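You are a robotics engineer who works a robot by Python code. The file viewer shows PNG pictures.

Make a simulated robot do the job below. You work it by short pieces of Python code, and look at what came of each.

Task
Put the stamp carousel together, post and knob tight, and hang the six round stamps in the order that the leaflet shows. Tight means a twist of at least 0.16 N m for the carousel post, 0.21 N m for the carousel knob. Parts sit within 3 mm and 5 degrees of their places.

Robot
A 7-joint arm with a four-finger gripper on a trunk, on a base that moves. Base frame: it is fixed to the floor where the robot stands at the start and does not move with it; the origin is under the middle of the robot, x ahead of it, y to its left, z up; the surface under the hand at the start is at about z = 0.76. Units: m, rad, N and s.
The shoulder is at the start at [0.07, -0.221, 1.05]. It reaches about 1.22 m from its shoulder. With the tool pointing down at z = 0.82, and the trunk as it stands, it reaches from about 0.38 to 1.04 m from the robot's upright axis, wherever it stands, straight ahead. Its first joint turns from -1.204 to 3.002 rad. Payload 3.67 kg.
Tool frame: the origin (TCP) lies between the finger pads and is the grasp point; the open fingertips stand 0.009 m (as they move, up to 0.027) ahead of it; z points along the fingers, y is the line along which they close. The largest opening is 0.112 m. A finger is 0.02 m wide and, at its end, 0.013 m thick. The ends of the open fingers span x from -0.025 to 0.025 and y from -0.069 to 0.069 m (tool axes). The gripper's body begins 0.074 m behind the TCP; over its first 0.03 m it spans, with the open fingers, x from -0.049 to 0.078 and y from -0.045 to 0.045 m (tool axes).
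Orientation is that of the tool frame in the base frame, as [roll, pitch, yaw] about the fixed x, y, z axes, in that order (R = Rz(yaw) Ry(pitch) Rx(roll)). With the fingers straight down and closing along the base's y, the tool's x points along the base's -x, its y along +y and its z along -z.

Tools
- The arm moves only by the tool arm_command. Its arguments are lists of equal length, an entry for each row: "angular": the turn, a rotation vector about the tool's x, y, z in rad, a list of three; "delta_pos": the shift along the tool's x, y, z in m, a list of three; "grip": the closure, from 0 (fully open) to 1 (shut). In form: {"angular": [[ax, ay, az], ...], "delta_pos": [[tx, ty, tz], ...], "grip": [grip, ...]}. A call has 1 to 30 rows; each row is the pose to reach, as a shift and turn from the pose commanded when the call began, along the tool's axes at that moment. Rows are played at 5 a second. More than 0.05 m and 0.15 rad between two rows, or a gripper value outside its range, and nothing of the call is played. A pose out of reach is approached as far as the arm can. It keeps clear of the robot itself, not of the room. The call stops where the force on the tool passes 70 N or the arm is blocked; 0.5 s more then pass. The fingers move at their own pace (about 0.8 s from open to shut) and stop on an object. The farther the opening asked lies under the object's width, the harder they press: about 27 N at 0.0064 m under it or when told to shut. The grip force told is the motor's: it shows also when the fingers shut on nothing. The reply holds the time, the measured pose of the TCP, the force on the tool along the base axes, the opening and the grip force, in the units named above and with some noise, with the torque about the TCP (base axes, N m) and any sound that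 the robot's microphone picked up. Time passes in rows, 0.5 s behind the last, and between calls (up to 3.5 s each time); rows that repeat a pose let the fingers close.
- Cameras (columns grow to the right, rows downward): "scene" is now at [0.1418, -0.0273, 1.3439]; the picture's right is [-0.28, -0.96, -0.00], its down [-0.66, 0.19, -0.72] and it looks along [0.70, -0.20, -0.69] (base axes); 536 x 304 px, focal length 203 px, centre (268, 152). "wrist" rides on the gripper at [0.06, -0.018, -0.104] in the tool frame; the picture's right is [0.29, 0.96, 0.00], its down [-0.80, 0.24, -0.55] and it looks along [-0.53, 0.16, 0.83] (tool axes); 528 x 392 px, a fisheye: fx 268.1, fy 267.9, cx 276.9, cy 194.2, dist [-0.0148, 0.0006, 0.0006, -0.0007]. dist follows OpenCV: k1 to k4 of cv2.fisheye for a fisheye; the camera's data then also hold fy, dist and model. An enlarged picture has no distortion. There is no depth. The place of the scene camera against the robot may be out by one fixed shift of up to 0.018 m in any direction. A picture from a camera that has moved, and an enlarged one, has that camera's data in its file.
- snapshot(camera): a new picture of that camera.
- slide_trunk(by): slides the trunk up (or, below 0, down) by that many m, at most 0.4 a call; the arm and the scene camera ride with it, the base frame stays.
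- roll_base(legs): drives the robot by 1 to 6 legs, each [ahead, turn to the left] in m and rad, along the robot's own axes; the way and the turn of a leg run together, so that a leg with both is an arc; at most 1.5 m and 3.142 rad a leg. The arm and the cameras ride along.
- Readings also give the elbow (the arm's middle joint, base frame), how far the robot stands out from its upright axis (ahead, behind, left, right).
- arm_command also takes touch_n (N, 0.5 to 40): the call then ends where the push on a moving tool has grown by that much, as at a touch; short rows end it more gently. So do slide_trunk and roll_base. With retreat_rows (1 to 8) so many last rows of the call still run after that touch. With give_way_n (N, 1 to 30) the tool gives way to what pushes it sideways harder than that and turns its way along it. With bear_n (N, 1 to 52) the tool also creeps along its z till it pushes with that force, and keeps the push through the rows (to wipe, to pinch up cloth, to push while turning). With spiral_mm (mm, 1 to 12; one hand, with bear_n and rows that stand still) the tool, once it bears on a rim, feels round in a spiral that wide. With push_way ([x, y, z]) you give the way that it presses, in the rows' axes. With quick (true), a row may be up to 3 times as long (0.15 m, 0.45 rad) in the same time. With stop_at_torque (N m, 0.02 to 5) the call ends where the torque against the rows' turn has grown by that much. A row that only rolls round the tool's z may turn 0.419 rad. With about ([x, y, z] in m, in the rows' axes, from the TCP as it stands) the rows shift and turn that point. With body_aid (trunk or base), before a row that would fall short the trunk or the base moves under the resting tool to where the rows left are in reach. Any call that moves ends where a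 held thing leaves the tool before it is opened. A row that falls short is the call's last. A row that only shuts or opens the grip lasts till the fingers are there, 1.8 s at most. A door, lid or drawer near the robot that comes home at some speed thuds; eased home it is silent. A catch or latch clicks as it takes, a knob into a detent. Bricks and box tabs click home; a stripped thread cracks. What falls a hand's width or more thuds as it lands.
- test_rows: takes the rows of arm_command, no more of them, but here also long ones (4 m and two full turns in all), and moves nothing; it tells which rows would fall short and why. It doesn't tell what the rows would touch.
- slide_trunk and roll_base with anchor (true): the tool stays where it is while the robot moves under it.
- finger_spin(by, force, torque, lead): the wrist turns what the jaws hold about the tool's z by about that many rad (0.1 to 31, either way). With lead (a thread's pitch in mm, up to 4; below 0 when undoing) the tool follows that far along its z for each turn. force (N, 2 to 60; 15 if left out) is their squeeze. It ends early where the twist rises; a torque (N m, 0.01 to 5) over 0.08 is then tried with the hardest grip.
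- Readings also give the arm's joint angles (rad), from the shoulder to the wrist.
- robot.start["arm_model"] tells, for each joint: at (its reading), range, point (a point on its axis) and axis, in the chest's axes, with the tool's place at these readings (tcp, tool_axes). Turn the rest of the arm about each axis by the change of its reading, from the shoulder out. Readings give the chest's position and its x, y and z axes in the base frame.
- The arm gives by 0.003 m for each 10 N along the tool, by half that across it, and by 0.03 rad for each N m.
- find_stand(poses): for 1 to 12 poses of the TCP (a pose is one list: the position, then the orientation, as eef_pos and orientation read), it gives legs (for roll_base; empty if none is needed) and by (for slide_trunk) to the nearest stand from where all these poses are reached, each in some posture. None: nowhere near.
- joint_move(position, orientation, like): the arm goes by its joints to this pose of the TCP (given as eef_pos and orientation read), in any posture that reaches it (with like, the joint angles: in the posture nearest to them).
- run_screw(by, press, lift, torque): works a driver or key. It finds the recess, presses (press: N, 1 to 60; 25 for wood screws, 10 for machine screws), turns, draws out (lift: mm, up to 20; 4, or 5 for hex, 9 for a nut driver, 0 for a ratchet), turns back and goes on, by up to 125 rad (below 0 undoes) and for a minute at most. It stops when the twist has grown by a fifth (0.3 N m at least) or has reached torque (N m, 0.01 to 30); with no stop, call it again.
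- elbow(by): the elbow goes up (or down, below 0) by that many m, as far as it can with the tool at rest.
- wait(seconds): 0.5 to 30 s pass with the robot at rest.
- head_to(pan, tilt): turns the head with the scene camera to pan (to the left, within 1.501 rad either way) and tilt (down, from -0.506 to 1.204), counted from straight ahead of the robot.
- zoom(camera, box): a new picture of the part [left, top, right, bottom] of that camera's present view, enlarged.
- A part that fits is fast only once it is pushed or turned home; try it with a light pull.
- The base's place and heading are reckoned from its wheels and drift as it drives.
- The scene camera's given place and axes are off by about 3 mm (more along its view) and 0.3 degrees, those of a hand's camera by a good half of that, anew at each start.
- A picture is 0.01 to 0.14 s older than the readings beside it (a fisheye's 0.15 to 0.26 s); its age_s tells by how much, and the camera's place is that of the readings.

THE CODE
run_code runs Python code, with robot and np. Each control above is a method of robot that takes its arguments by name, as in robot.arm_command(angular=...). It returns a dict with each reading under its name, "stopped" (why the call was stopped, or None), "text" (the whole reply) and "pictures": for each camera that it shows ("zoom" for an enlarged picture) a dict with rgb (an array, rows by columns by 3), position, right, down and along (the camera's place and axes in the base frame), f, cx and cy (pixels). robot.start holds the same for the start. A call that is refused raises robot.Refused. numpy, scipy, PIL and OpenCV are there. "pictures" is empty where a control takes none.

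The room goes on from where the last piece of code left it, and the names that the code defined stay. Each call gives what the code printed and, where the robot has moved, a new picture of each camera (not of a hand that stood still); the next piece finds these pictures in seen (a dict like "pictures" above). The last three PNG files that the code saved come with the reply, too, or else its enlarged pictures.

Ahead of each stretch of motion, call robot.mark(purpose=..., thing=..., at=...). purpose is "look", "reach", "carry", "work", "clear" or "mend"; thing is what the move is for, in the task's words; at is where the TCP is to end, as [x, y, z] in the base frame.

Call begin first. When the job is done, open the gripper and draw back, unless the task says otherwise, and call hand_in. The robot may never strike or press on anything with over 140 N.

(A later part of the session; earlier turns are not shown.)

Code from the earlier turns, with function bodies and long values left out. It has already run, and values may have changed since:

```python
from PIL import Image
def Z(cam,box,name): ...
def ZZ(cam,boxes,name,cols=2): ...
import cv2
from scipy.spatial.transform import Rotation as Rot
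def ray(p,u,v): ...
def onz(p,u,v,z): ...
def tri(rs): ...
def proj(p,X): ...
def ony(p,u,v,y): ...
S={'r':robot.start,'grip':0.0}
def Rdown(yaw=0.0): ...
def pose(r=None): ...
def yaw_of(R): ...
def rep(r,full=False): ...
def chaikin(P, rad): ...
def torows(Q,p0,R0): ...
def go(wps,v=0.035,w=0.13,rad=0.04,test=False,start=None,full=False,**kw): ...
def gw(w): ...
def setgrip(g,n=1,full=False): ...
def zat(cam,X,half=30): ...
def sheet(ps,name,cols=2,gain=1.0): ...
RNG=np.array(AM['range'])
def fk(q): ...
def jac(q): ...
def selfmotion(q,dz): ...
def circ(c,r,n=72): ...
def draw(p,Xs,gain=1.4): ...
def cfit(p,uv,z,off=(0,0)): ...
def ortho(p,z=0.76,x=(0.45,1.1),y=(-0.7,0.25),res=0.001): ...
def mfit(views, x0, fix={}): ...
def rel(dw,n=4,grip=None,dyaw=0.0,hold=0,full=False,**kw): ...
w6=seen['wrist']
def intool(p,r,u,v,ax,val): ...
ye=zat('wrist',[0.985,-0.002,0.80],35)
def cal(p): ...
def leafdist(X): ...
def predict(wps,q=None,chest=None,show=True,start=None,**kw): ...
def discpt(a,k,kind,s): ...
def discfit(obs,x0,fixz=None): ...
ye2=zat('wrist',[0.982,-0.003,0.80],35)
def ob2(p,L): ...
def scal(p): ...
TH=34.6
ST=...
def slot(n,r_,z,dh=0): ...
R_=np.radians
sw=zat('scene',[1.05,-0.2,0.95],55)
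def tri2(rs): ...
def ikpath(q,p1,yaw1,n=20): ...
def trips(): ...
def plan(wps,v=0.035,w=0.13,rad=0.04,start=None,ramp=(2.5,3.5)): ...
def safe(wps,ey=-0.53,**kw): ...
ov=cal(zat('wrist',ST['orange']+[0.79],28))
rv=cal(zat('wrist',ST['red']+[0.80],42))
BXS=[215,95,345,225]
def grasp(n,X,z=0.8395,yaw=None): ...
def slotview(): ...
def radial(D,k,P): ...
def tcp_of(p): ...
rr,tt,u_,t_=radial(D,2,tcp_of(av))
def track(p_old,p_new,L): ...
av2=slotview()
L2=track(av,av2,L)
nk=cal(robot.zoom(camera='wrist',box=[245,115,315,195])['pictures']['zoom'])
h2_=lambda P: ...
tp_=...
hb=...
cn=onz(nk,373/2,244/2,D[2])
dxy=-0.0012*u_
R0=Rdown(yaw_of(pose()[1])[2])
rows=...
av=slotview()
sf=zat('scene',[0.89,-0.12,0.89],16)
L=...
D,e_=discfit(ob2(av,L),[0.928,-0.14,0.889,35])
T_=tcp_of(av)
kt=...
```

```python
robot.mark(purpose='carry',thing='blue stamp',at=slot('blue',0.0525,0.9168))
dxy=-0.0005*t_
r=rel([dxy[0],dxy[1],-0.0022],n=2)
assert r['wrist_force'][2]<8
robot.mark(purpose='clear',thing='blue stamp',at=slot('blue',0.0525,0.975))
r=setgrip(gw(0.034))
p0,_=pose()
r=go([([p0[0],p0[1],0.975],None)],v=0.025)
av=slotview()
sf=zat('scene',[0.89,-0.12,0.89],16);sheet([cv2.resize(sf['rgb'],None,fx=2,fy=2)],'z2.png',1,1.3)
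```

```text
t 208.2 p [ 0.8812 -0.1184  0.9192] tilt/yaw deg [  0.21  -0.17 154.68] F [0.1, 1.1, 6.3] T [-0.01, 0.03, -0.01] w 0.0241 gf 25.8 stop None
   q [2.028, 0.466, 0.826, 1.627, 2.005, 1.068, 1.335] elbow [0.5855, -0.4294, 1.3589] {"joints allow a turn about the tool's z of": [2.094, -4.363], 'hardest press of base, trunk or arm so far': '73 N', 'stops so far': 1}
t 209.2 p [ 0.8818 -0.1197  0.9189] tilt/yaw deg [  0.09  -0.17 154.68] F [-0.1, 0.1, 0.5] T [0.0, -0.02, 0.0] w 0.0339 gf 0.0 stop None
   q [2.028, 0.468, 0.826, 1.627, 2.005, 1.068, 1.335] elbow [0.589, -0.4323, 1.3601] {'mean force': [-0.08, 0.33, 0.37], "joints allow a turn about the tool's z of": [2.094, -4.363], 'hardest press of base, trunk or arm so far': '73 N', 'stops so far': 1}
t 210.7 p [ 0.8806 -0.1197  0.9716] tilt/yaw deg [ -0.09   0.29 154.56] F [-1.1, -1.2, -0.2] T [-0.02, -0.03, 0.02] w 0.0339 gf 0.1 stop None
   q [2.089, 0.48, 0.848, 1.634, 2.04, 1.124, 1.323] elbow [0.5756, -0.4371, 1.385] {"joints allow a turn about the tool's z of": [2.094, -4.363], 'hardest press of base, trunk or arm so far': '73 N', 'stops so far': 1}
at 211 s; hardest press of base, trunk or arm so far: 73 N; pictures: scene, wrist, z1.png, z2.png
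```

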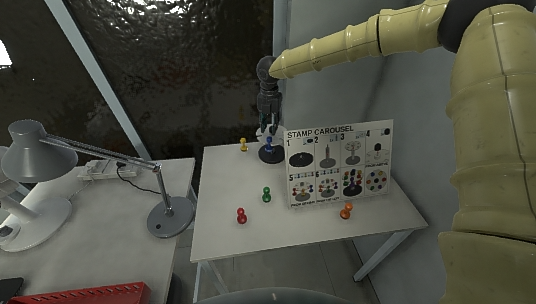

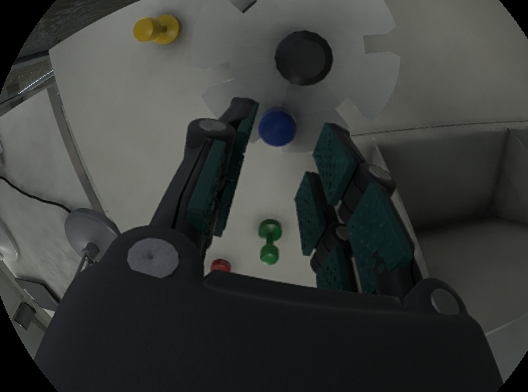

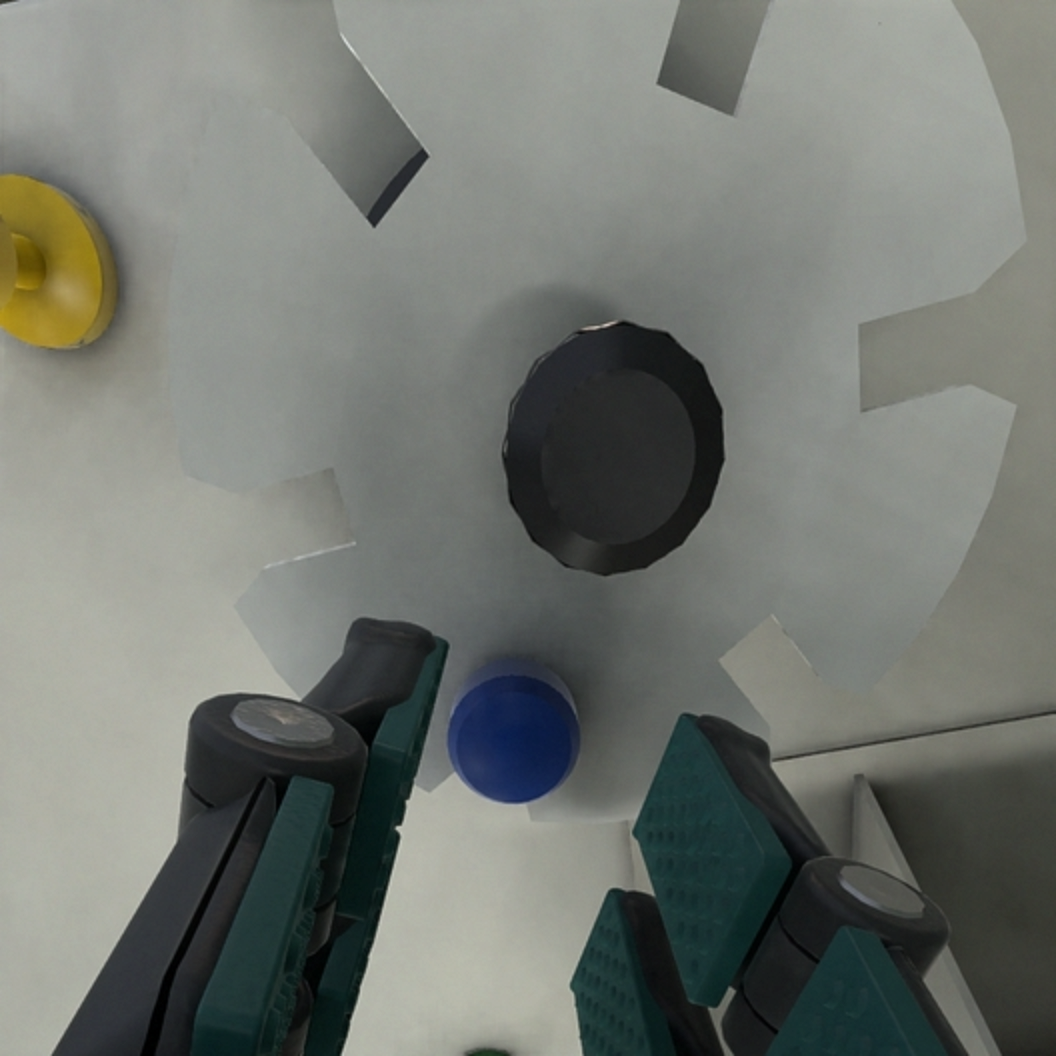

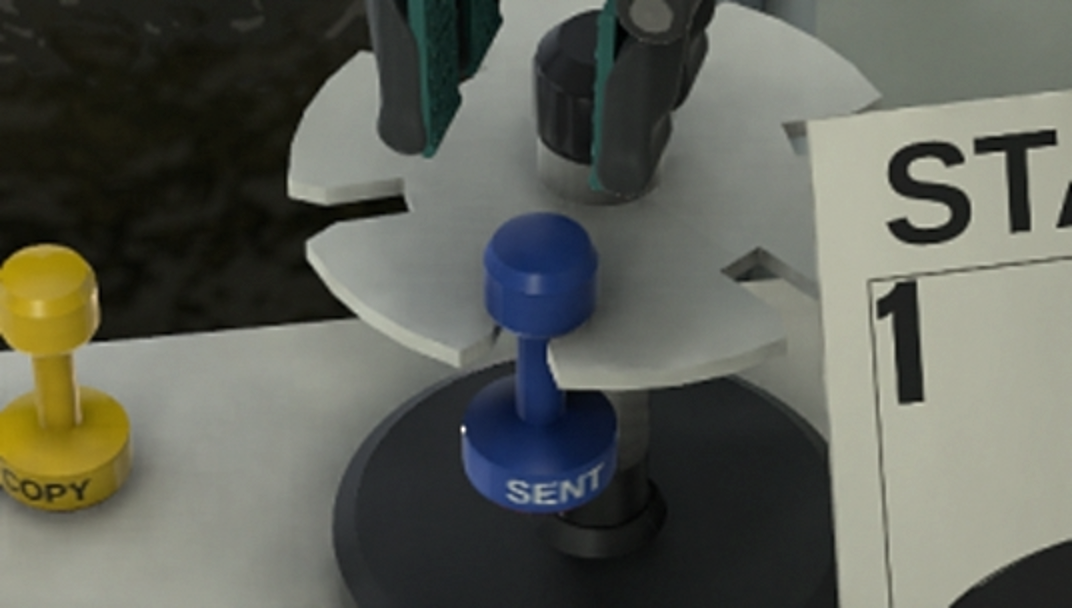

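```python
L=[(0,'i',-1,429,154),(0,'i',1,374,228),(1,'i',-1,332,467),(1,'i',1,356,545),(1,'o',1,234,605),(3,'i',-1,719,660),(3,'i',1,775,614),(4,'i',-1,860,412),(4,'i',1,858,324),(5,'i',-1,735,117),(5,'i',1,657,84),(4,'o',-1,1016,405),(4,'o',1,1026,241)]
D,e_=discfit(ob2(av,L),[0.928,-0.14,0.889,35]);print(D,e_)
X=onz(av,513/2,749/2,D[2]+0.018);print('blue',X,radial(D,2,X)[:2],mfit([(av,h2_([(448,737),(514,675),(580,737),(514,802)]),(0,0))],[0.88,-0.12,0.9,0.013],{2:D[2]+0.015}))
HD={n:R_(a) for n,a in zip(ST,[TH-240,TH-300,TH,TH-60,TH-120,TH-180])}
C=np.array([0.928,-0.1415])
print('yellow',onz(cal(ye2),779-528,296,0.828),onz(cal(ye),808-528,826-528,0.828),'red',onz(rv,1284-1056,330,0.828),'orange',onz(ov,743-528,218,0.775))
ST['yellow']=[0.9815,-0.0055]
wps=[([0.93,-0.04,0.975],R_(-235)),(ST['yellow']+[0.95],R_(-265)),(ST['yellow']+[0.875],R_(-270),gw(0.044))]
safe(wps);go(wps,test=True)
robot.mark(purpose='reach',thing='yellow stamp',at=ST['yellow']+[0.84])
r=go(wps,v=0.03)
sv=cal(zat('wrist',ST['yellow']+[0.81],48));sheet([sv],'z1.png',1,1.5);print(r['stands out'])
```

```text
[ 0.9268 -0.1426  0.8883 34.5112] 1.5
blue [ 0.8793 -0.1211  0.9063] (np.float64(0.05213891254442146), np.float64(0.0010142444153782113)) (array([ 0.8799, -0.1213,  0.9033,  0.0127]), np.float64(0.07))
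yellow [ 0.9822 -0.0078  0.828 ] [ 0.9815 -0.0044  0.828 ] red [0.6015 0.0225 0.828 ] orange [ 0.5656 -0.356   0.775 ]
  pred n 13 q [1.91 0.14 0.74 1.21 2.26 1.04 2.3 ] elbow [ 0.646 -0.268  1.321] | min elbow y -0.435 forearm-leaf 0.122 hand-leaf 0.044 joint margin 0.54 hand y -0.182 |q6| 1.04 hand x 1.036
13 every row is in reach
t 213.8 p [ 0.9828 -0.0058  0.8764] tilt/yaw deg [-0.09  0.23 89.99] F [0.0, -0.1, -0.8] T [-0.01, 0.02, -0.01] w 0.0424 gf 0.1 stop None
   q [1.916, 0.138, 0.737, 1.213, 2.253, 1.042, 2.306] elbow [0.6446, -0.2659, 1.3238] {"joints allow a turn about the tool's z of": [0.873, -5.411], 'hardest press of base, trunk or arm so far': '73 N', 'stops so far': 1}
[0.971, 0.28, 0.3, 0.364]
at 214 s; hardest press of base, trunk or arm so far: 73 N; pictures: scene, wrist, z1.png
```

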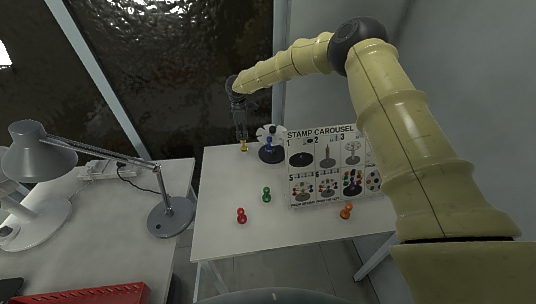

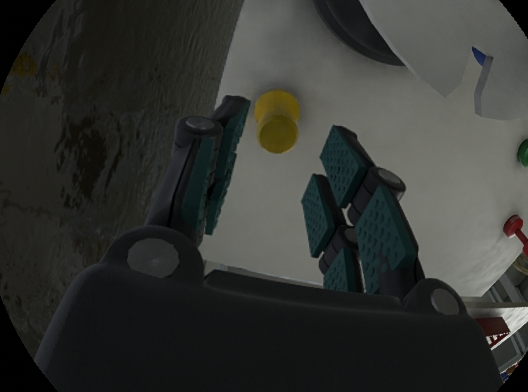

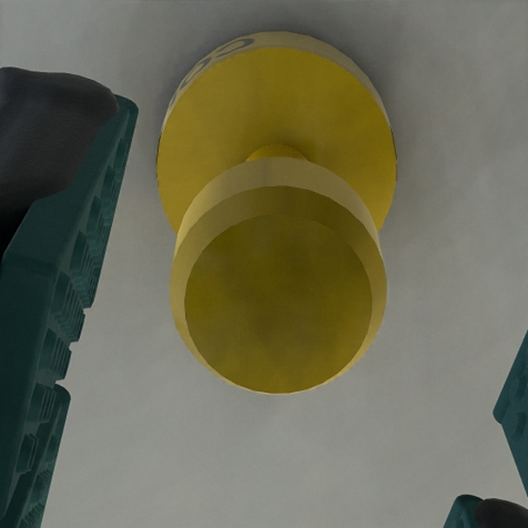

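```python
X=onz(sv,278,304,0.828);print(X);assert np.linalg.norm(X[:2]-ST['yellow'])<0.006
rgs,hv=grasp('yellow',X)
assert 0.022<rgs['grip_width']<0.027
wps=[([X[0]-0.005,X[1],0.932],None),(slot('yellow',0.115,0.932),HD['yellow']),(slot('yellow',0.09,0.931),None)]
safe(wps)
robot.mark(purpose='carry',thing='yellow stamp',at=slot('yellow',0.052,0.919))
r=go(wps,v=0.028,rad=[0.03,0.02],start=S['cmd'])
av=slotview()
sf=zat('scene',[0.92,-0.10,0.89],18);sheet([cv2.resize(sf['rgb'],None,fx=2,fy=2)],'z2.png',1,1.3)
```

```text
[ 0.9806 -0.0079  0.828 ]
t 216.0 p [ 0.9799 -0.0071  0.8377] tilt/yaw deg [-0.03 -0.34 89.99] F [0.0, 0.6, 0.1] T [-0.02, 0.0, 0.0] w 0.0245 gf 25.3 stop None
   q [1.873, 0.138, 0.728, 1.21, 2.238, 1.0, 2.307] elbow [0.6533, -0.2683, 1.2997] {'mean force': [0.2, 0.18, 0.04], "joints allow a turn about the tool's z of": [0.873, -5.411], 'hardest press of base, trunk or arm so far': '73 N', 'stops so far': 1}
  pred n 8 q [2.06 0.26 0.73 1.47 2.22 1.01 2.3 ] elbow [ 0.61  -0.334  1.388] | min elbow y -0.334 forearm-leaf 0.099 hand-leaf 0.109 joint margin 0.54 hand y -0.145 |q6| 1.01 hand x 1.029
t 218.2 p [ 0.9199 -0.0516  0.9311] tilt/yaw deg [ 0.15 -0.29 94.51] F [0.2, -0.2, -0.1] T [-0.01, 0.01, 0.0] w 0.024 gf 25.3 stop None
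   q [2.061, 0.271, 0.733, 1.475, 2.213, 1.018, 2.3] elbow [0.6109, -0.3382, 1.3865] {"joints allow a turn about the tool's z of": [1.047, -5.411], 'hardest press of base, trunk or arm so far': '73 N', 'stops so far': 1}
at 218 s; hardest press of base, trunk or arm so far: 73 N; pictures: scene, wrist, z1.png, z2.png
```

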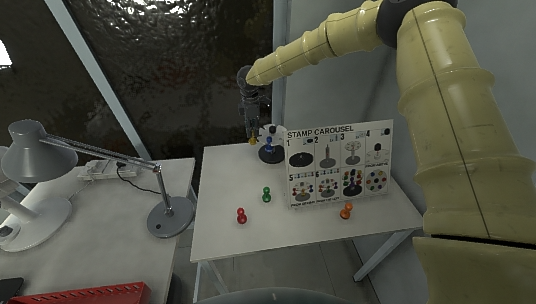

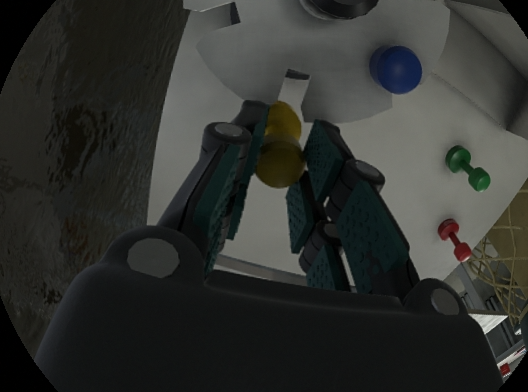

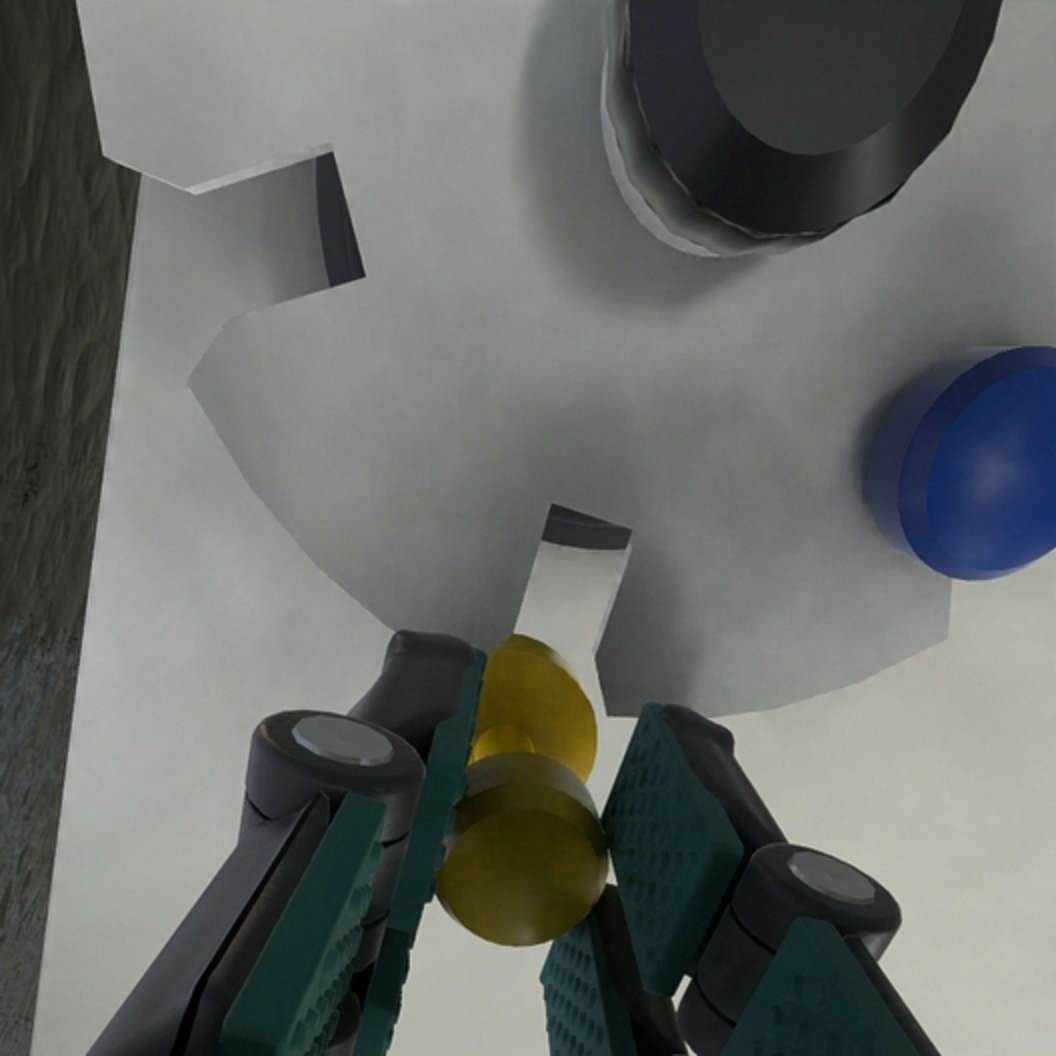

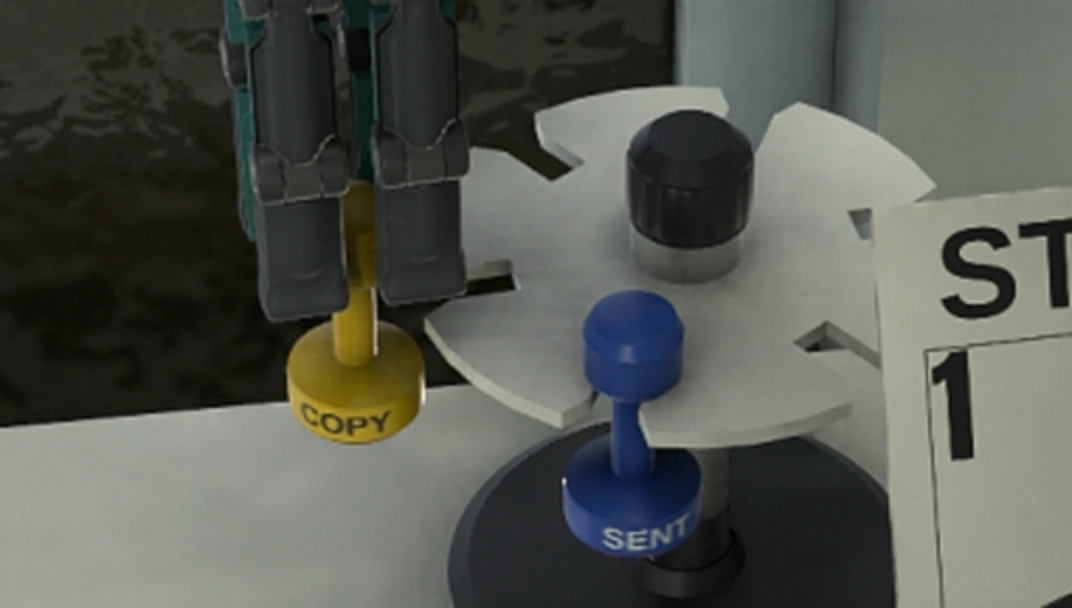

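```python
L=[(1,'i',-1,552,503),(1,'i',1,636,531),(1,'m',1,596,655),(1,'o',1,607,715),(0,'i',-1,331,142),(0,'i',1,366,276),(0,'o',-1,103,153),(0,'m',1,230,319),(0,'o',1,188,383),(2,'o',-1,948,637)]
D,e_=discfit(ob2(av,L),[0.928,-0.14,0.889,35]);T_=tcp_of(av);rr,tt,u_,t_=radial(D,1,T_);print(D,e_,rr,tt,T_)
ft=mfit([(av,h2_([(510,651),(555,665),(587,698),(597,740),(587,783)]),(0,0))],[T_[0],T_[1],0.865,0.0177],{2:T_[2]-0.065,3:0.0177})[0];print('foot',radial(D,1,ft)[:2])
def insert(n,dxy,dz_in,dz_all,nin=8):
    robot.mark(purpose='carry',thing=n+' stamp',at=slot(n,0.052,0.919))
    R0=Rdown(yaw_of(pose()[1])[2])
    ss=list(np.linspace(0,0.94,nin+1)[1:])
    P=[[dxy[0]*s,dxy[1]*s,-dz_in*s] for s in ss]+[[dxy[0],dxy[1],-z] for z in np.linspace(dz_in+0.001,dz_all,5)]
    return rep(robot.arm_command(angular=[[0,0,0]]*len(P),delta_pos=[R0.inv().apply(p).tolist() for p in P],grip=[1]*len(P),touch_n=3))
r=insert('yellow',-(rr-0.0515)*u_-(tt+0.0005)*t_,0.006,0.014)
av=slotview()
sf=zat('scene',[0.92,-0.10,0.89],18);sheet([cv2.resize(sf['rgb'],None,fx=2,fy=2)],'z2.png',1,1.3)
```

```text
[ 0.9261 -0.1428  0.8895 34.4392] 1.4 0.09007846161193118 0.0003514648284435368 [ 0.9187 -0.053   0.9303]
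foot (np.float64(0.09097617768131133), np.float64(-0.00034869754887850273))
t 221.1 p [ 0.9243 -0.0896  0.9234] tilt/yaw deg [ 0.26 -0.46 94.51] F [-0.2, 1.8, 0.2] T [0.08, 0.05, -0.02] w 0.024 gf 25.1 stop stopped in row 12: the force on the tool changed by as much as was asked; the commanded pose now lies on the row's line, as far along as the tool got
   q [2.058, 0.319, 0.714, 1.484, 2.197, 1.009, 2.264] elbow [0.6057, -0.3616, 1.3796] {"joints allow a turn about the tool's z of": [1.047, -5.411], 'hardest press of base, trunk or arm so far': '73 N', 'stops so far': 1, 'stopped in row 12': "the force on the tool changed by as much as was asked; the commanded pose now lies on the row's line, as far along as the tool got"}
at 221 s; hardest press of base, trunk or arm so far: 73 N; pictures: scene, wrist, z1.png, z2.png
```

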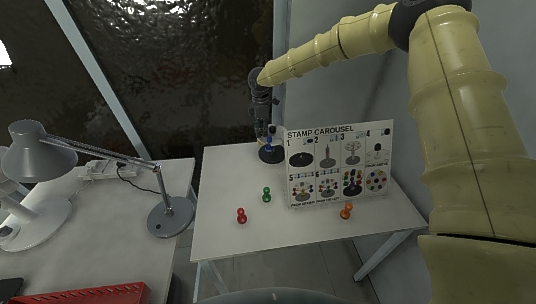

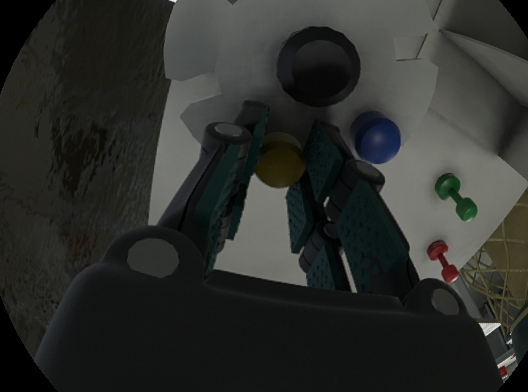

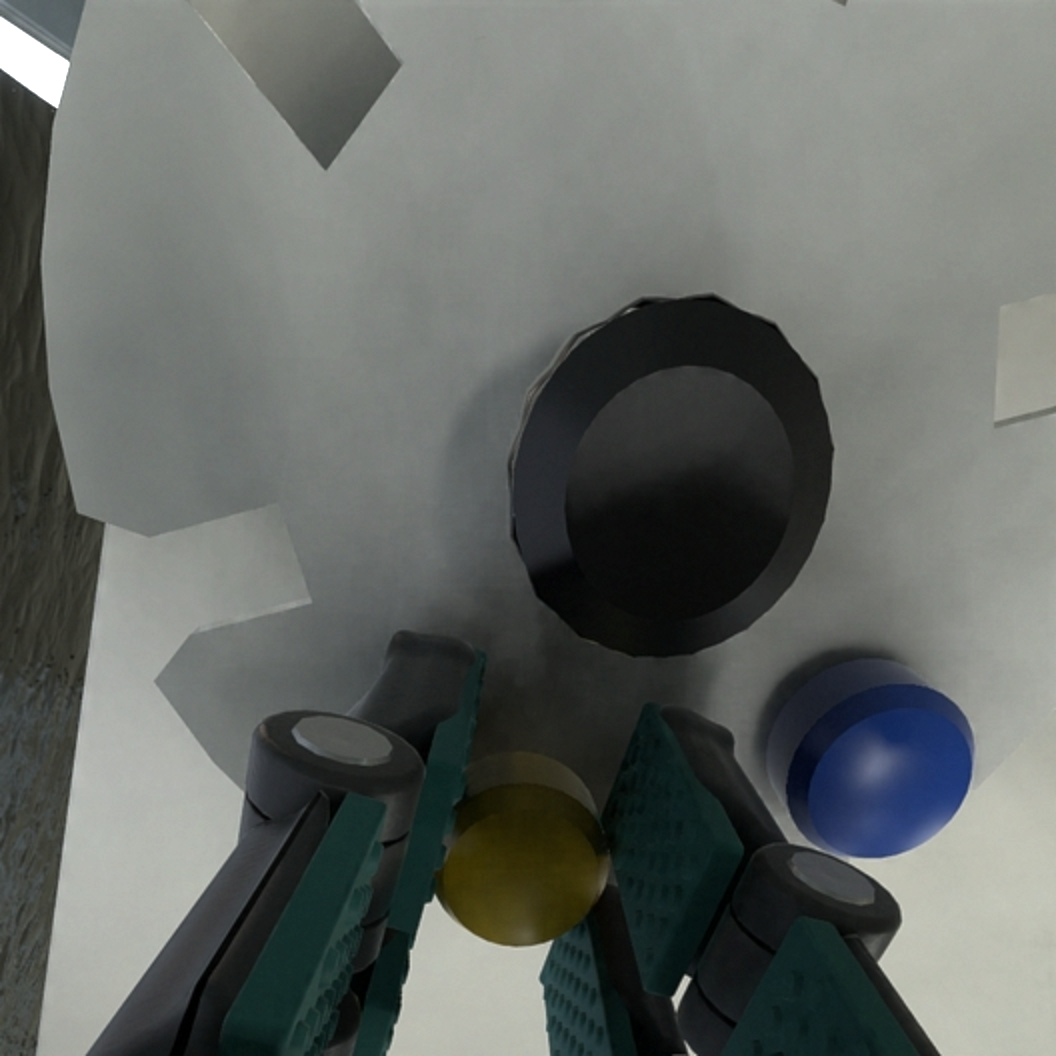

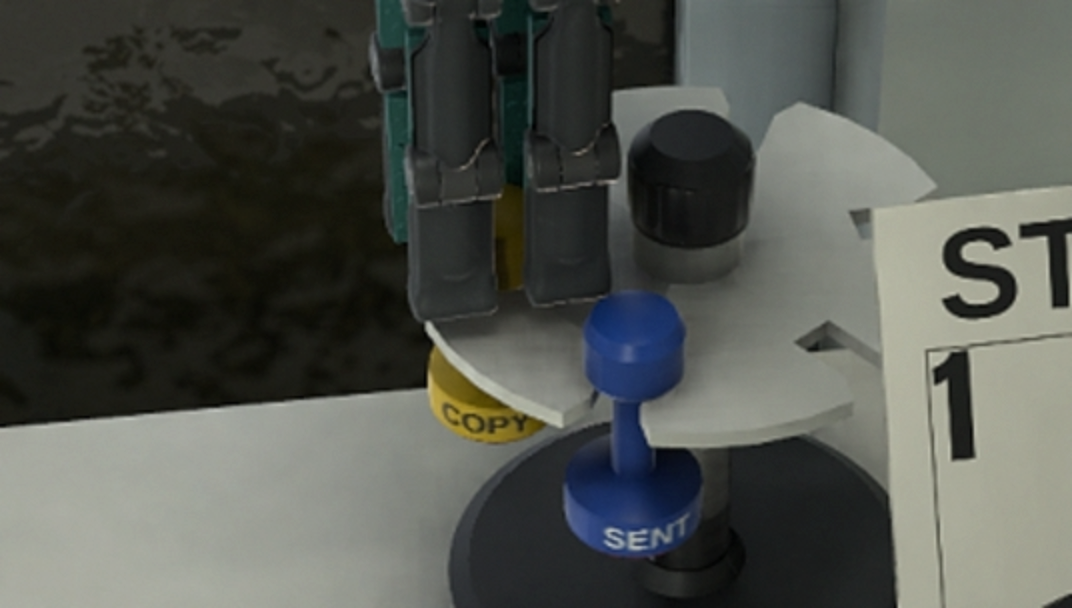

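```python
L=[(5,'i',-1,402,63),(5,'i',1,326,170),(0,'i',-1,278,503),(0,'i',1,311,603),(0,'m',1,192,633),(0,'o',1,155,680),(0,'o',-1,77,512),(3,'i',-1,993,428),(3,'i',1,1000,306)]
D,e_=discfit(ob2(av,L),[0.928,-0.14,0.889,35]);T_=tcp_of(av);rr,tt,u_,t_=radial(D,1,T_);print(D,e_,rr,tt,T_[2]-D[2])
robot.mark(purpose='carry',thing='yellow stamp',at=slot('yellow',0.052,0.919))
dxy=0.001*u_
r=rel([dxy[0],dxy[1],-0.005],n=4,touch_n=3)
av2=slotview();L2=track(av,av2,L)
D,e_=discfit(ob2(av2,L2),[0.928,-0.14,0.889,35]);T_=tcp_of(av2);rr,tt,u_,t_=radial(D,1,T_);print(D,e_,rr,tt,T_[2]-D[2])
sf=zat('scene',[0.92,-0.10,0.89],18);sheet([cv2.resize(sf['rgb'],None,fx=2,fy=2)],'z2.png',1,1.3)
```

```text
[ 0.9269 -0.1405  0.8878 34.4629] 1.2 0.05141883969766051 -0.0007126436498657468 0.03331025398216547
t 222.2 p [ 0.9239 -0.0886  0.9183] tilt/yaw deg [ 0.15 -0.29 94.4 ] F [0.1, 1.0, 0.7] T [0.02, 0.02, 0.0] w 0.024 gf 25.4 stop None
   q [2.053, 0.318, 0.712, 1.484, 2.194, 1.004, 2.265] elbow [0.6055, -0.3614, 1.3799] {"joints allow a turn about the tool's z of": [1.047, -5.411], 'hardest press of base, trunk or arm so far': '73 N', 'stops so far': 1}
[ 0.9258 -0.1421  0.8883 34.5156] 1.7 0.0516175624188791 -0.0008348903520892969 0.03046542307960065
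at 222 s; hardest press of base, trunk or arm so far: 73 N; pictures: scene, wrist, z1.png, z2.png
```

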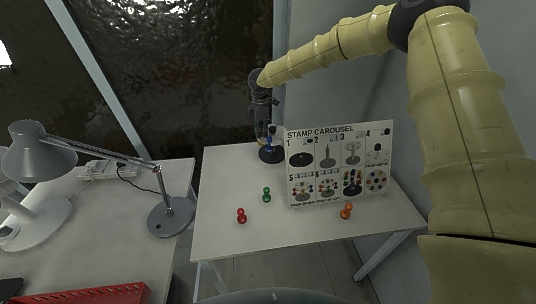

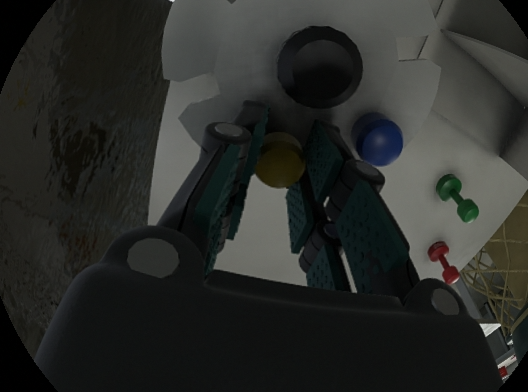

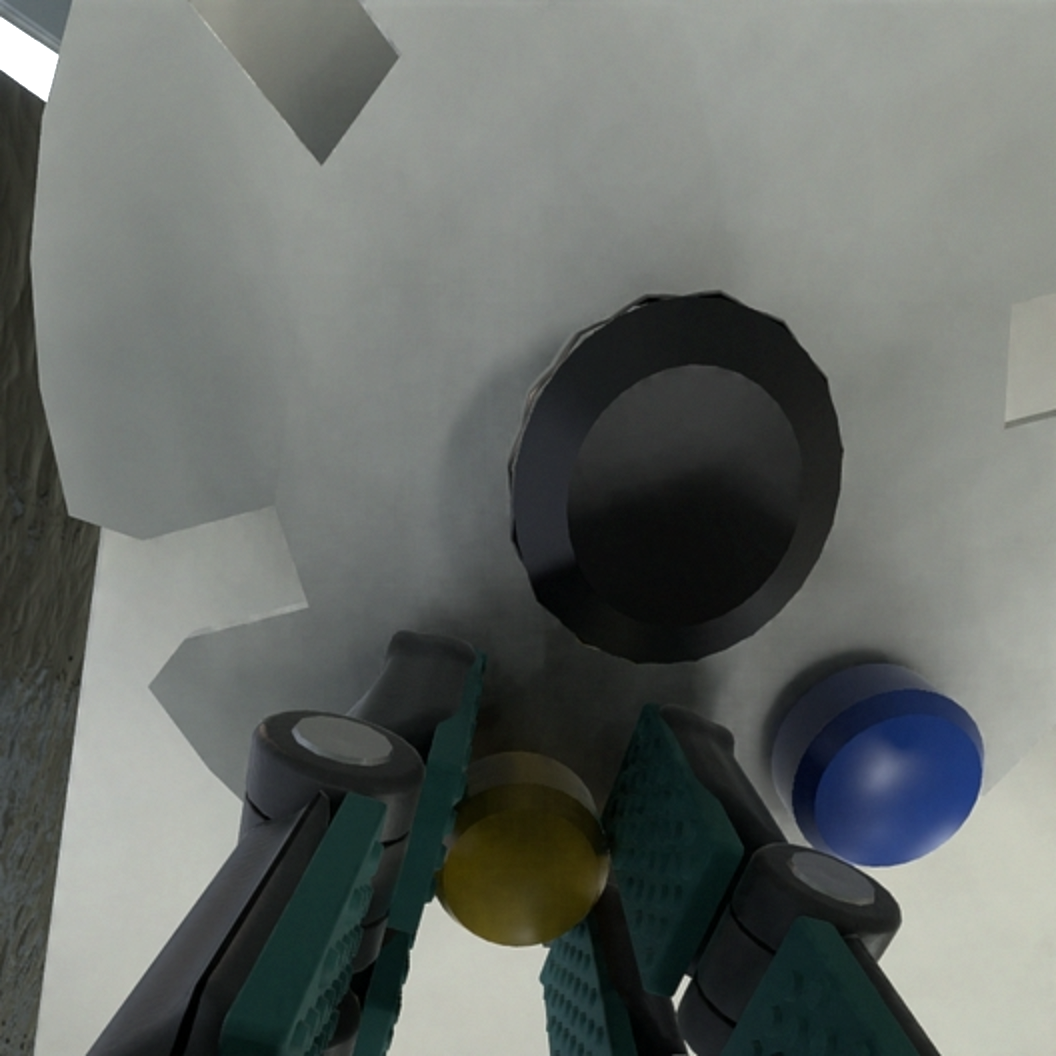

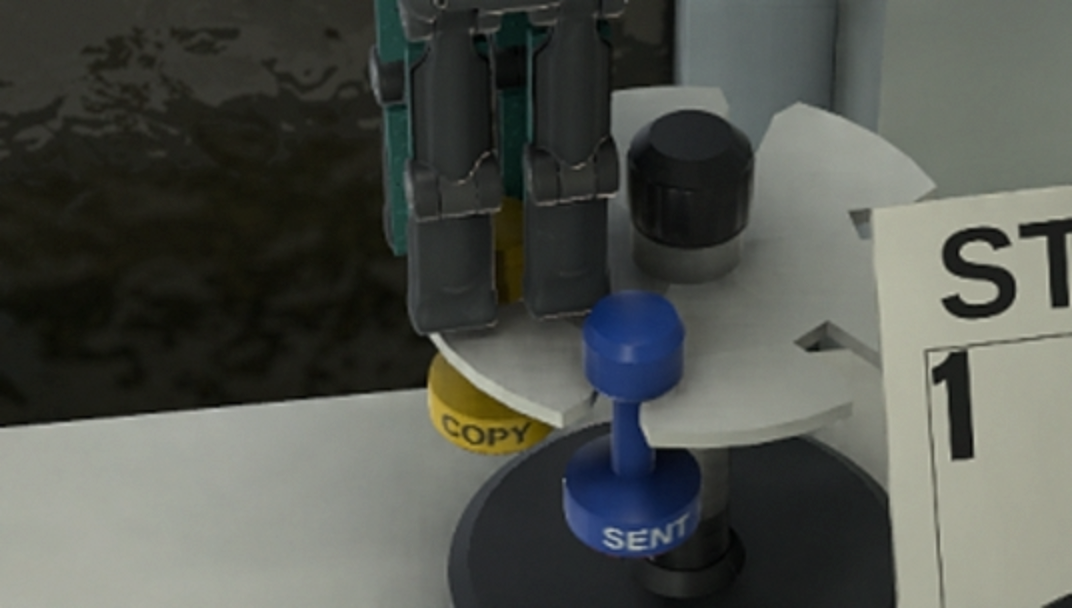

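```python
def release(n):
    p0,_=pose();robot.mark(purpose='clear',thing=n+' stamp',at=[p0[0],p0[1],0.98])
    return setgrip(gw(0.031))
r=release('yellow');p0,_=pose()
ST['red']=[0.601,0.0235]
wps=[([p0[0],p0[1],0.985],None),([0.86,-0.02,0.98],R_(-245)),(ST['red']+[0.94],R_(-165)),(ST['red']+[0.875],R_(-160),gw(0.044))]
rad=[0.022,0.05,0.04]
safe(wps,rad=rad)
robot.mark(purpose='reach',thing='red stamp',at=ST['red']+[0.84])
r=go(wps,v=0.032,rad=rad)
sv=cal(zat('wrist',ST['red']+[0.81],48));sheet([sv],'z1.png',1,1.5)
sf=zat('scene',[0.92,-0.12,0.89],16);sheet([cv2.resize(sf['rgb'],None,fx=2,fy=2)],'z2.png',1,1.3)
```

```text
t 222.8 p [ 0.9241 -0.0889  0.918 ] tilt/yaw deg [ 0.26 -0.29 94.4 ] F [-0.4, 0.0, 0.9] T [-0.01, -0.02, -0.01] w 0.0308 gf 0.1 stop None
   q [2.053, 0.318, 0.712, 1.484, 2.196, 1.004, 2.265] elbow [0.6055, -0.3614, 1.3799] {'mean force': [-0.09, 0.62, 0.12], "joints allow a turn about the tool's z of": [1.047, -5.411], 'hardest press of base, trunk or arm so far': '73 N', 'stops so far': 1}
  pred n 20 q [2.07 0.32 0.88 2.2  1.71 0.9  1.32] elbow [ 0.601 -0.356  1.393] | min elbow y -0.383 forearm-leaf 0.127 hand-leaf 0.075 joint margin 0.30 hand y -0.183 |q6| 0.90 hand x 0.980
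t 227.5 p [0.6001 0.0225 0.8732] tilt/yaw deg [   0.09   -0.   -159.95] F [-0.2, 0.7, -0.4] T [0.0, -0.02, -0.01] w 0.0438 gf 0.0 stop None
   q [2.08, 0.311, 0.874, 2.203, 1.714, 0.887, 1.319] elbow [0.5995, -0.3508, 1.3955] {"joints allow a turn about the tool's z of": [2.443, -4.189], 'hardest press of base, trunk or arm so far': '73 N', 'stops so far': 1}
at 228 s; hardest press of base, trunk or arm so far: 73 N; pictures: scene, wrist, z1.png, z2.png
```

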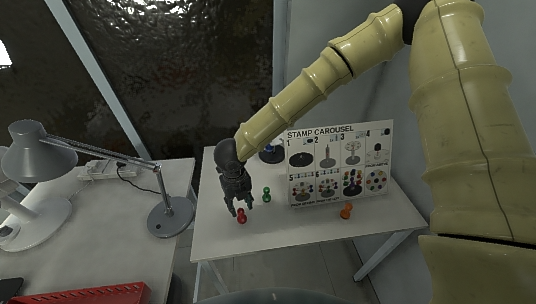

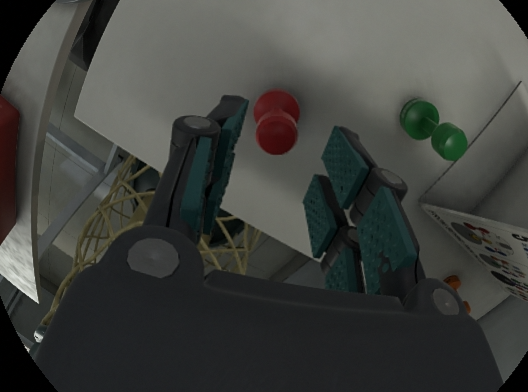

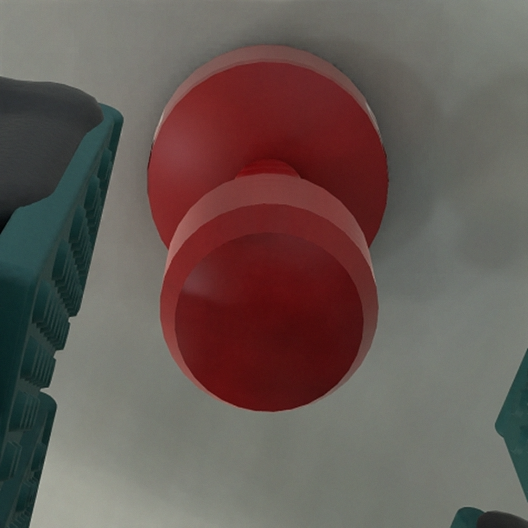

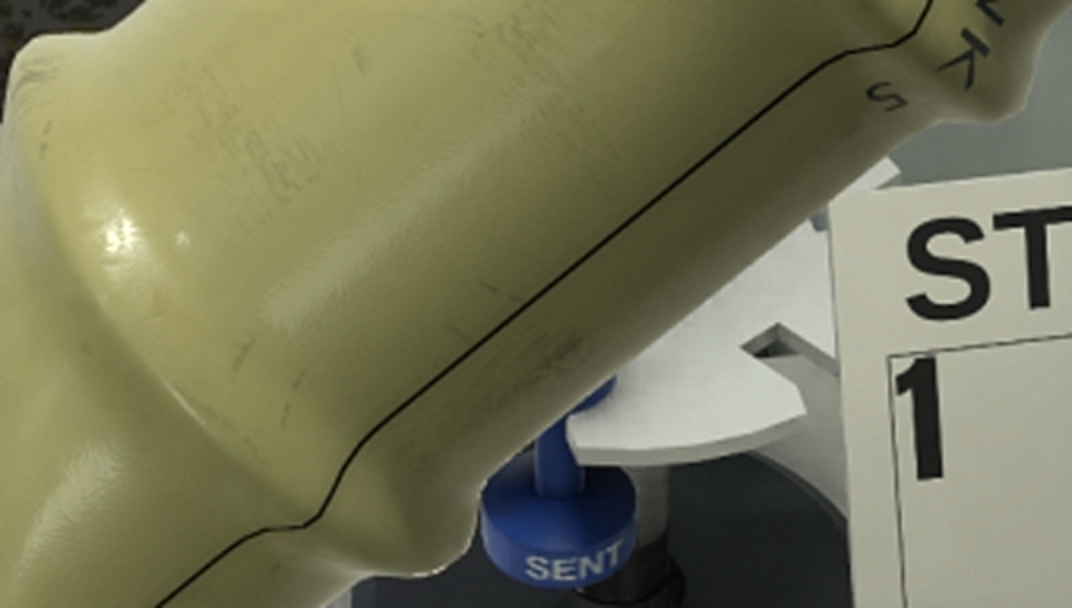

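```python
M1=onz(scal(sw),316/2,325/2,0.795);M2=onz(cal(w6),928/2,435/2,0.795);print(M1,M2,'glass x',(M1[0]+0.981)/2,(M2[0]+0.981)/2)
X=onz(sv,269,322,0.828);print(X);assert np.linalg.norm(X[:2]-ST['red'])<0.006
gv=cal(zat('wrist',ST['green']+[0.80],45));sheet([gv],'z2.png',1,1.6)
rgs,hv=grasp('red',X)
wps=[([X[0]+0.01,X[1],0.935],R_(-150)),([0.93,0.0,0.935],R_(-75)),(slot('red',0.10,0.932,18),R_(-60)),(slot('red',0.086,0.931),HD['red']-R_(90))]
safe(wps);go(wps,test=True)
```

```text
[ 1.2711 -0.0096  0.795 ] [ 1.2594 -0.0037  0.795 ] glass x 1.1260602305629765 1.1202024393589505
[0.6015 0.0229 0.828 ]
t 229.8 p [0.6026 0.024  0.8411] tilt/yaw deg [   0.03   -0.11 -160.06] F [-0.4, 0.1, 0.8] T [-0.03, 0.04, 0.01] w 0.0232 gf 25.8 stop None
   q [2.028, 0.293, 0.848, 2.183, 1.651, 0.864, 1.349] elbow [0.6132, -0.3447, 1.3737] {'mean force': [-0.21, 0.15, 0.37], "joints allow a turn about the tool's z of": [2.443, -4.363], 'hardest press of base, trunk or arm so far': '73 N', 'stops so far': 1}
  pred n 19 q [ 1.79  0.39  1.13  1.23  1.89  1.32 -1.42] elbow [ 0.634 -0.387  1.262] | min elbow y -0.396 forearm-leaf 0.125 hand-leaf 0.095 joint margin 0.32 hand y -0.161 |q6| 0.87 hand x 1.066
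19 every row is in reach
at 230 s; hardest press of base, trunk or arm so far: 73 N; pictures: scene, wrist, z2.png
```

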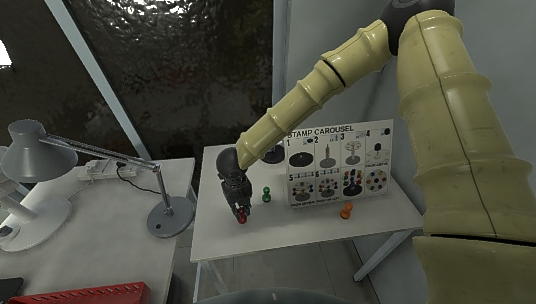

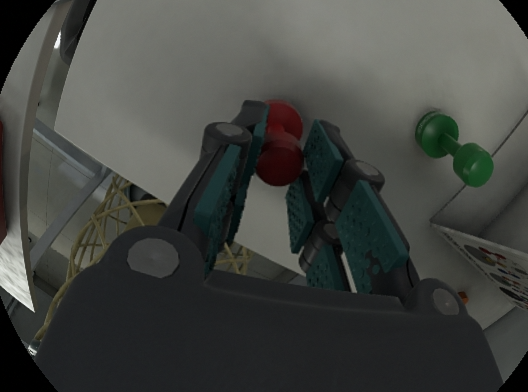

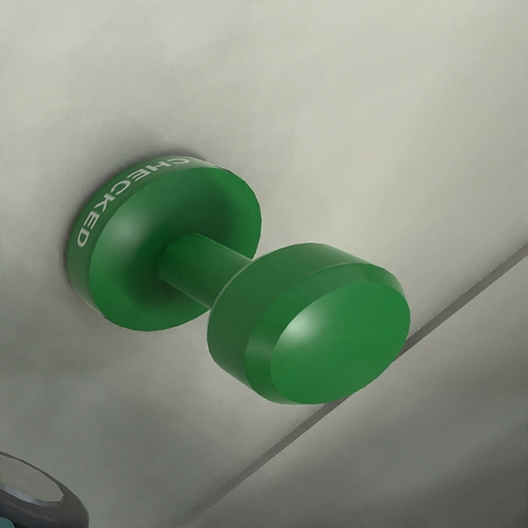

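```python
NK=0.042
def Rof(q): return Rot.from_rotvec([q[5],q[6],0])*Rdown(q[3])
def tcpof(q): return q[:3]+[0,0,-NK]-Rof(q).apply([0,0,NK])
def state(start=None):
    p0,R0=start or pose();up=-R0.apply([0,0,1.]);ax=np.cross([0,0,1.],up);s=np.linalg.norm(ax)
    lv=ax/s*np.arcsin(s) if s>1e-9 else np.zeros(3)
    y0=yaw_of(Rot.from_rotvec(lv).inv()*R0)[2];y0=S['yaw']+(y0-S['yaw']+np.pi)%(2*np.pi)-np.pi
    return np.r_[p0+R0.apply([0,0,NK])+[0,0,NK],y0,S['grip'],lv[:2]]
def plan(wps,v=0.035,w=0.13,rad=0.04,start=None,ramp=(2.5,3.5)):
    P=[state(start)]
    for wp in wps:
        wp=list(wp)+[None]*(4-len(wp))
        P.append(np.r_[wp[0],P[-1][3] if wp[1] is None else wp[1],P[-1][4] if wp[2] is None else wp[2],[0,0] if wp[3] is None else wp[3]])
    C_=chaikin(np.array(P),rad);D_=np.diff(C_,axis=0)
    ds=np.maximum(np.linalg.norm(D_[:,:3],axis=1)/v,np.linalg.norm(D_[:,[3,5,6]],axis=1)/w)+1e-9
    s=np.r_[0,np.cumsum(ds)];L=s[-1]
    n=max(3,int(np.ceil(L+sum(ramp)/2)));k=min(1,n/sum(ramp))
    sm=lambda x:(lambda y:y*y*(3-2*y))(np.clip(x,0,1))
    tt=np.linspace(0,n,n*20+1);vv=np.minimum(sm(tt/(ramp[0]*k)),sm((n-tt)/(ramp[1]*k)));ss=np.r_[0,np.cumsum((vv[1:]+vv[:-1])/2)];ss=ss/ss[-1]*L
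    return np.stack([np.interp(ss[20::20],s,C_[:,k]) for k in range(7)],1)
def torows(Q,p0,R0):
    Q=np.array(Q);Q=Q if Q.shape[1]==7 else np.c_[Q,np.zeros((len(Q),2))]
    return dict(angular=[(R0.inv()*Rof(q)).as_rotvec().tolist() for q in Q],delta_pos=[R0.inv().apply(tcpof(q)-p0).tolist() for q in Q],grip=[float(np.clip(q[4],0,1)) for q in Q])
def go(wps,v=0.035,w=0.13,rad=0.04,test=False,start=None,full=False,**kw):
    Q=plan(wps,v,w,rad,start);p0,R0=start or pose()
    if test:
        idx=np.unique(np.linspace(0,len(Q)-1,min(30,len(Q))).round().astype(int))
        t=robot.test_rows(**torows(Q[idx],p0,R0))['text'];print(len(Q),t);assert t=='every row is in reach';return Q
    i=0
    while i<len(Q):
        ch=Q[i:i+30]
        r=rep(robot.arm_command(**torows(ch,p0,R0),**kw),full)
        S['grip']=float(ch[-1][4]);S['yaw']=float(ch[-1][3]);S['cmd']=(tcpof(ch[-1]),Rof(ch[-1]))
        if r['stopped']: S['cmd']=None;break
        p0,R0=S['cmd'];i+=30
    return r
def grasp(n,X,z=0.8395,yaw=None):
    robot.mark(purpose='reach',thing=n+' stamp',at=[X[0],X[1],z])
    p0,R0=pose();Q=plan([([X[0],X[1],z],yaw,gw(0.036))],v=0.02)
    Q=np.vstack([Q]+[np.r_[Q[-1][:4],g_,0,0] for g_ in (gw(0.029),gw(0.022),1,1)])
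    r=rep(robot.arm_command(**torows(Q,p0,R0)));S['grip']=1.0;S['yaw']=Q[-1][3];S['cmd']=(Q[-1][:3].copy(),Rdown(Q[-1][3]))
    return r,cal(robot.zoom(camera='wrist',box=BXS)['pictures']['zoom'])
HAND=np.array([[x,y,z] for x,y in[(-0.034,-0.047),(-0.034,0.047),(0.034,-0.047),(0.034,0.047),(-0.052,-0.022),(-0.052,0.022)] for z in(-0.074,-0.10,-0.125,-0.15)]+[[x,y,z] for x,y in[(0.092,-0.02),(0.08,-0.05),(0.06,-0.05),(0.08,0.005)] for z in(-0.095,-0.115,-0.14)]+[[x,y,z] for x in(-0.025,0.025) for y in(-0.04,0.04) for z in(0.027,0,-0.03,-0.06)])
def walldist(X):
    X=np.atleast_2d(X)
    return np.minimum(np.minimum(np.hypot(np.maximum(1.04-X[:,0],0),np.maximum(X[:,1]+0.21,0)),1.095-X[:,0]),X[:,1]+0.655)
def ikstep(q,pt,Rt):
    for it in range(6):
        p,R,_,_=fk(q);e=np.r_[pt-p,(Rt*Rot.from_matrix(R).inv()).as_rotvec()]*(0.5 if it<2 else 1);W=np.ones(7);J0=jac(q)
        for k in range(2):
            J=J0*W;dq=W*(J.T@np.linalg.solve(J@J.T+1e-6*np.eye(6),e))
            bad=((q+dq>RNG[:,1])&(dq>0))|((q+dq<RNG[:,0])&(dq<0))
            if not bad.any():break
            W[bad]=0
        q=q+dq
    return q
def predict(wps,q=None,chest=None,show=True,start=None,**kw):
    q=np.array(S['r']['joint angles'] if q is None else q,float);c_=np.array(S['r']['chest position'] if chest is None else chest)
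    p0,R0,_,_=fk(q)
    Q=plan(wps,start=(p0+c_,Rot.from_matrix(R0)),**kw);o=[]
    for row in Q:
        q=ikstep(q,tcpof(row)-c_,Rof(row));p,R,pts,_=fk(q);pts=pts+c_
        fa=pts[3]+np.linspace(0,1,20)[:,None]*(pts[5]-pts[3]);hand=HAND@R.T+p+c_
        o.append([pts[3][1],leafdist(fa).min()-0.055,leafdist(hand).min(),np.minimum(q-RNG[:,0],RNG[:,1]-q).min(),walldist(hand).min(),walldist(pts[5])[0]-0.06,abs(q[5]),-max(hand[:,0].max(),pts[5][0]+0.06)])
    o=np.array(o);S['pred']=o.min(0)
    if show: print('  pred n',len(Q),'q',q.round(2),'elbow',pts[3].round(3),'| min elbow y %.3f forearm-leaf %.3f hand-leaf %.3f joint margin %.2f hand-wall %.3f wrist-wall %.3f |q6| %.2f -xmax %.3f'%tuple(o.min(0)))
    return q
def lean(n,deg): h=HD[n];return -np.array([-np.sin(h),np.cos(h)])*R_(deg)
wps=[([X[0]+0.01,X[1],0.935],R_(-150)),([0.93,0.0,0.935],R_(-75),None,lean('red',4)),(slot('red',0.10,0.932,18),R_(-60),None,lean('red',9)),(slot('red',0.086,0.931),HD['red']-R_(90),None,lean('red',9))]
rad=[0.04,0.06,0.02]
safe(wps,rad=rad);go(wps,rad=rad,test=True)
robot.mark(purpose='carry',thing='red stamp',at=slot('red',0.052,0.919))
r=go(wps,v=0.03,rad=rad)
def slotview2(box):
    a=cal(robot.zoom(camera='wrist',box=box)['pictures']['zoom'])
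    Image.fromarray(np.clip(cv2.resize(a['rgb'],None,fx=2,fy=2)*1.6,0,255).astype(np.uint8)).save('z1.png');return a
av=slotview2([60,20,320,220])
sf=zat('scene',[0.95,-0.11,0.89],18);sheet([cv2.resize(sf['rgb'],None,fx=2,fy=2)],'z2.png',1,1.3)
```

```text
pred n 19 q [ 1.81  0.47  1.13  1.36  1.82  1.15 -1.36] elbow [ 0.618 -0.427  1.268] | min elbow y -0.427 forearm-leaf 0.120 hand-leaf 0.100 joint margin 0.32 hand-wall 0.051 wrist-wall 0.060 |q6| 0.87 -xmax -1.044
19 every row is in reach
t 235.0 p [ 0.9934 -0.0961  0.9298] tilt/yaw deg [  9.2    0.17 -55.27] F [0.1, -0.6, -0.2] T [0.03, -0.02, -0.04] w 0.0232 gf 25.7 stop None
   q [1.812, 0.473, 1.124, 1.367, 1.829, 1.14, -1.361] elbow [0.6173, -0.4281, 1.268] {"joints allow a turn about the tool's z of": [4.887, -1.571], 'hardest press of base, trunk or arm so far': '73 N', 'stops so far': 1}
at 235 s; hardest press of base, trunk or arm so far: 73 N; pictures: scene, wrist, z1.png, z2.png
```

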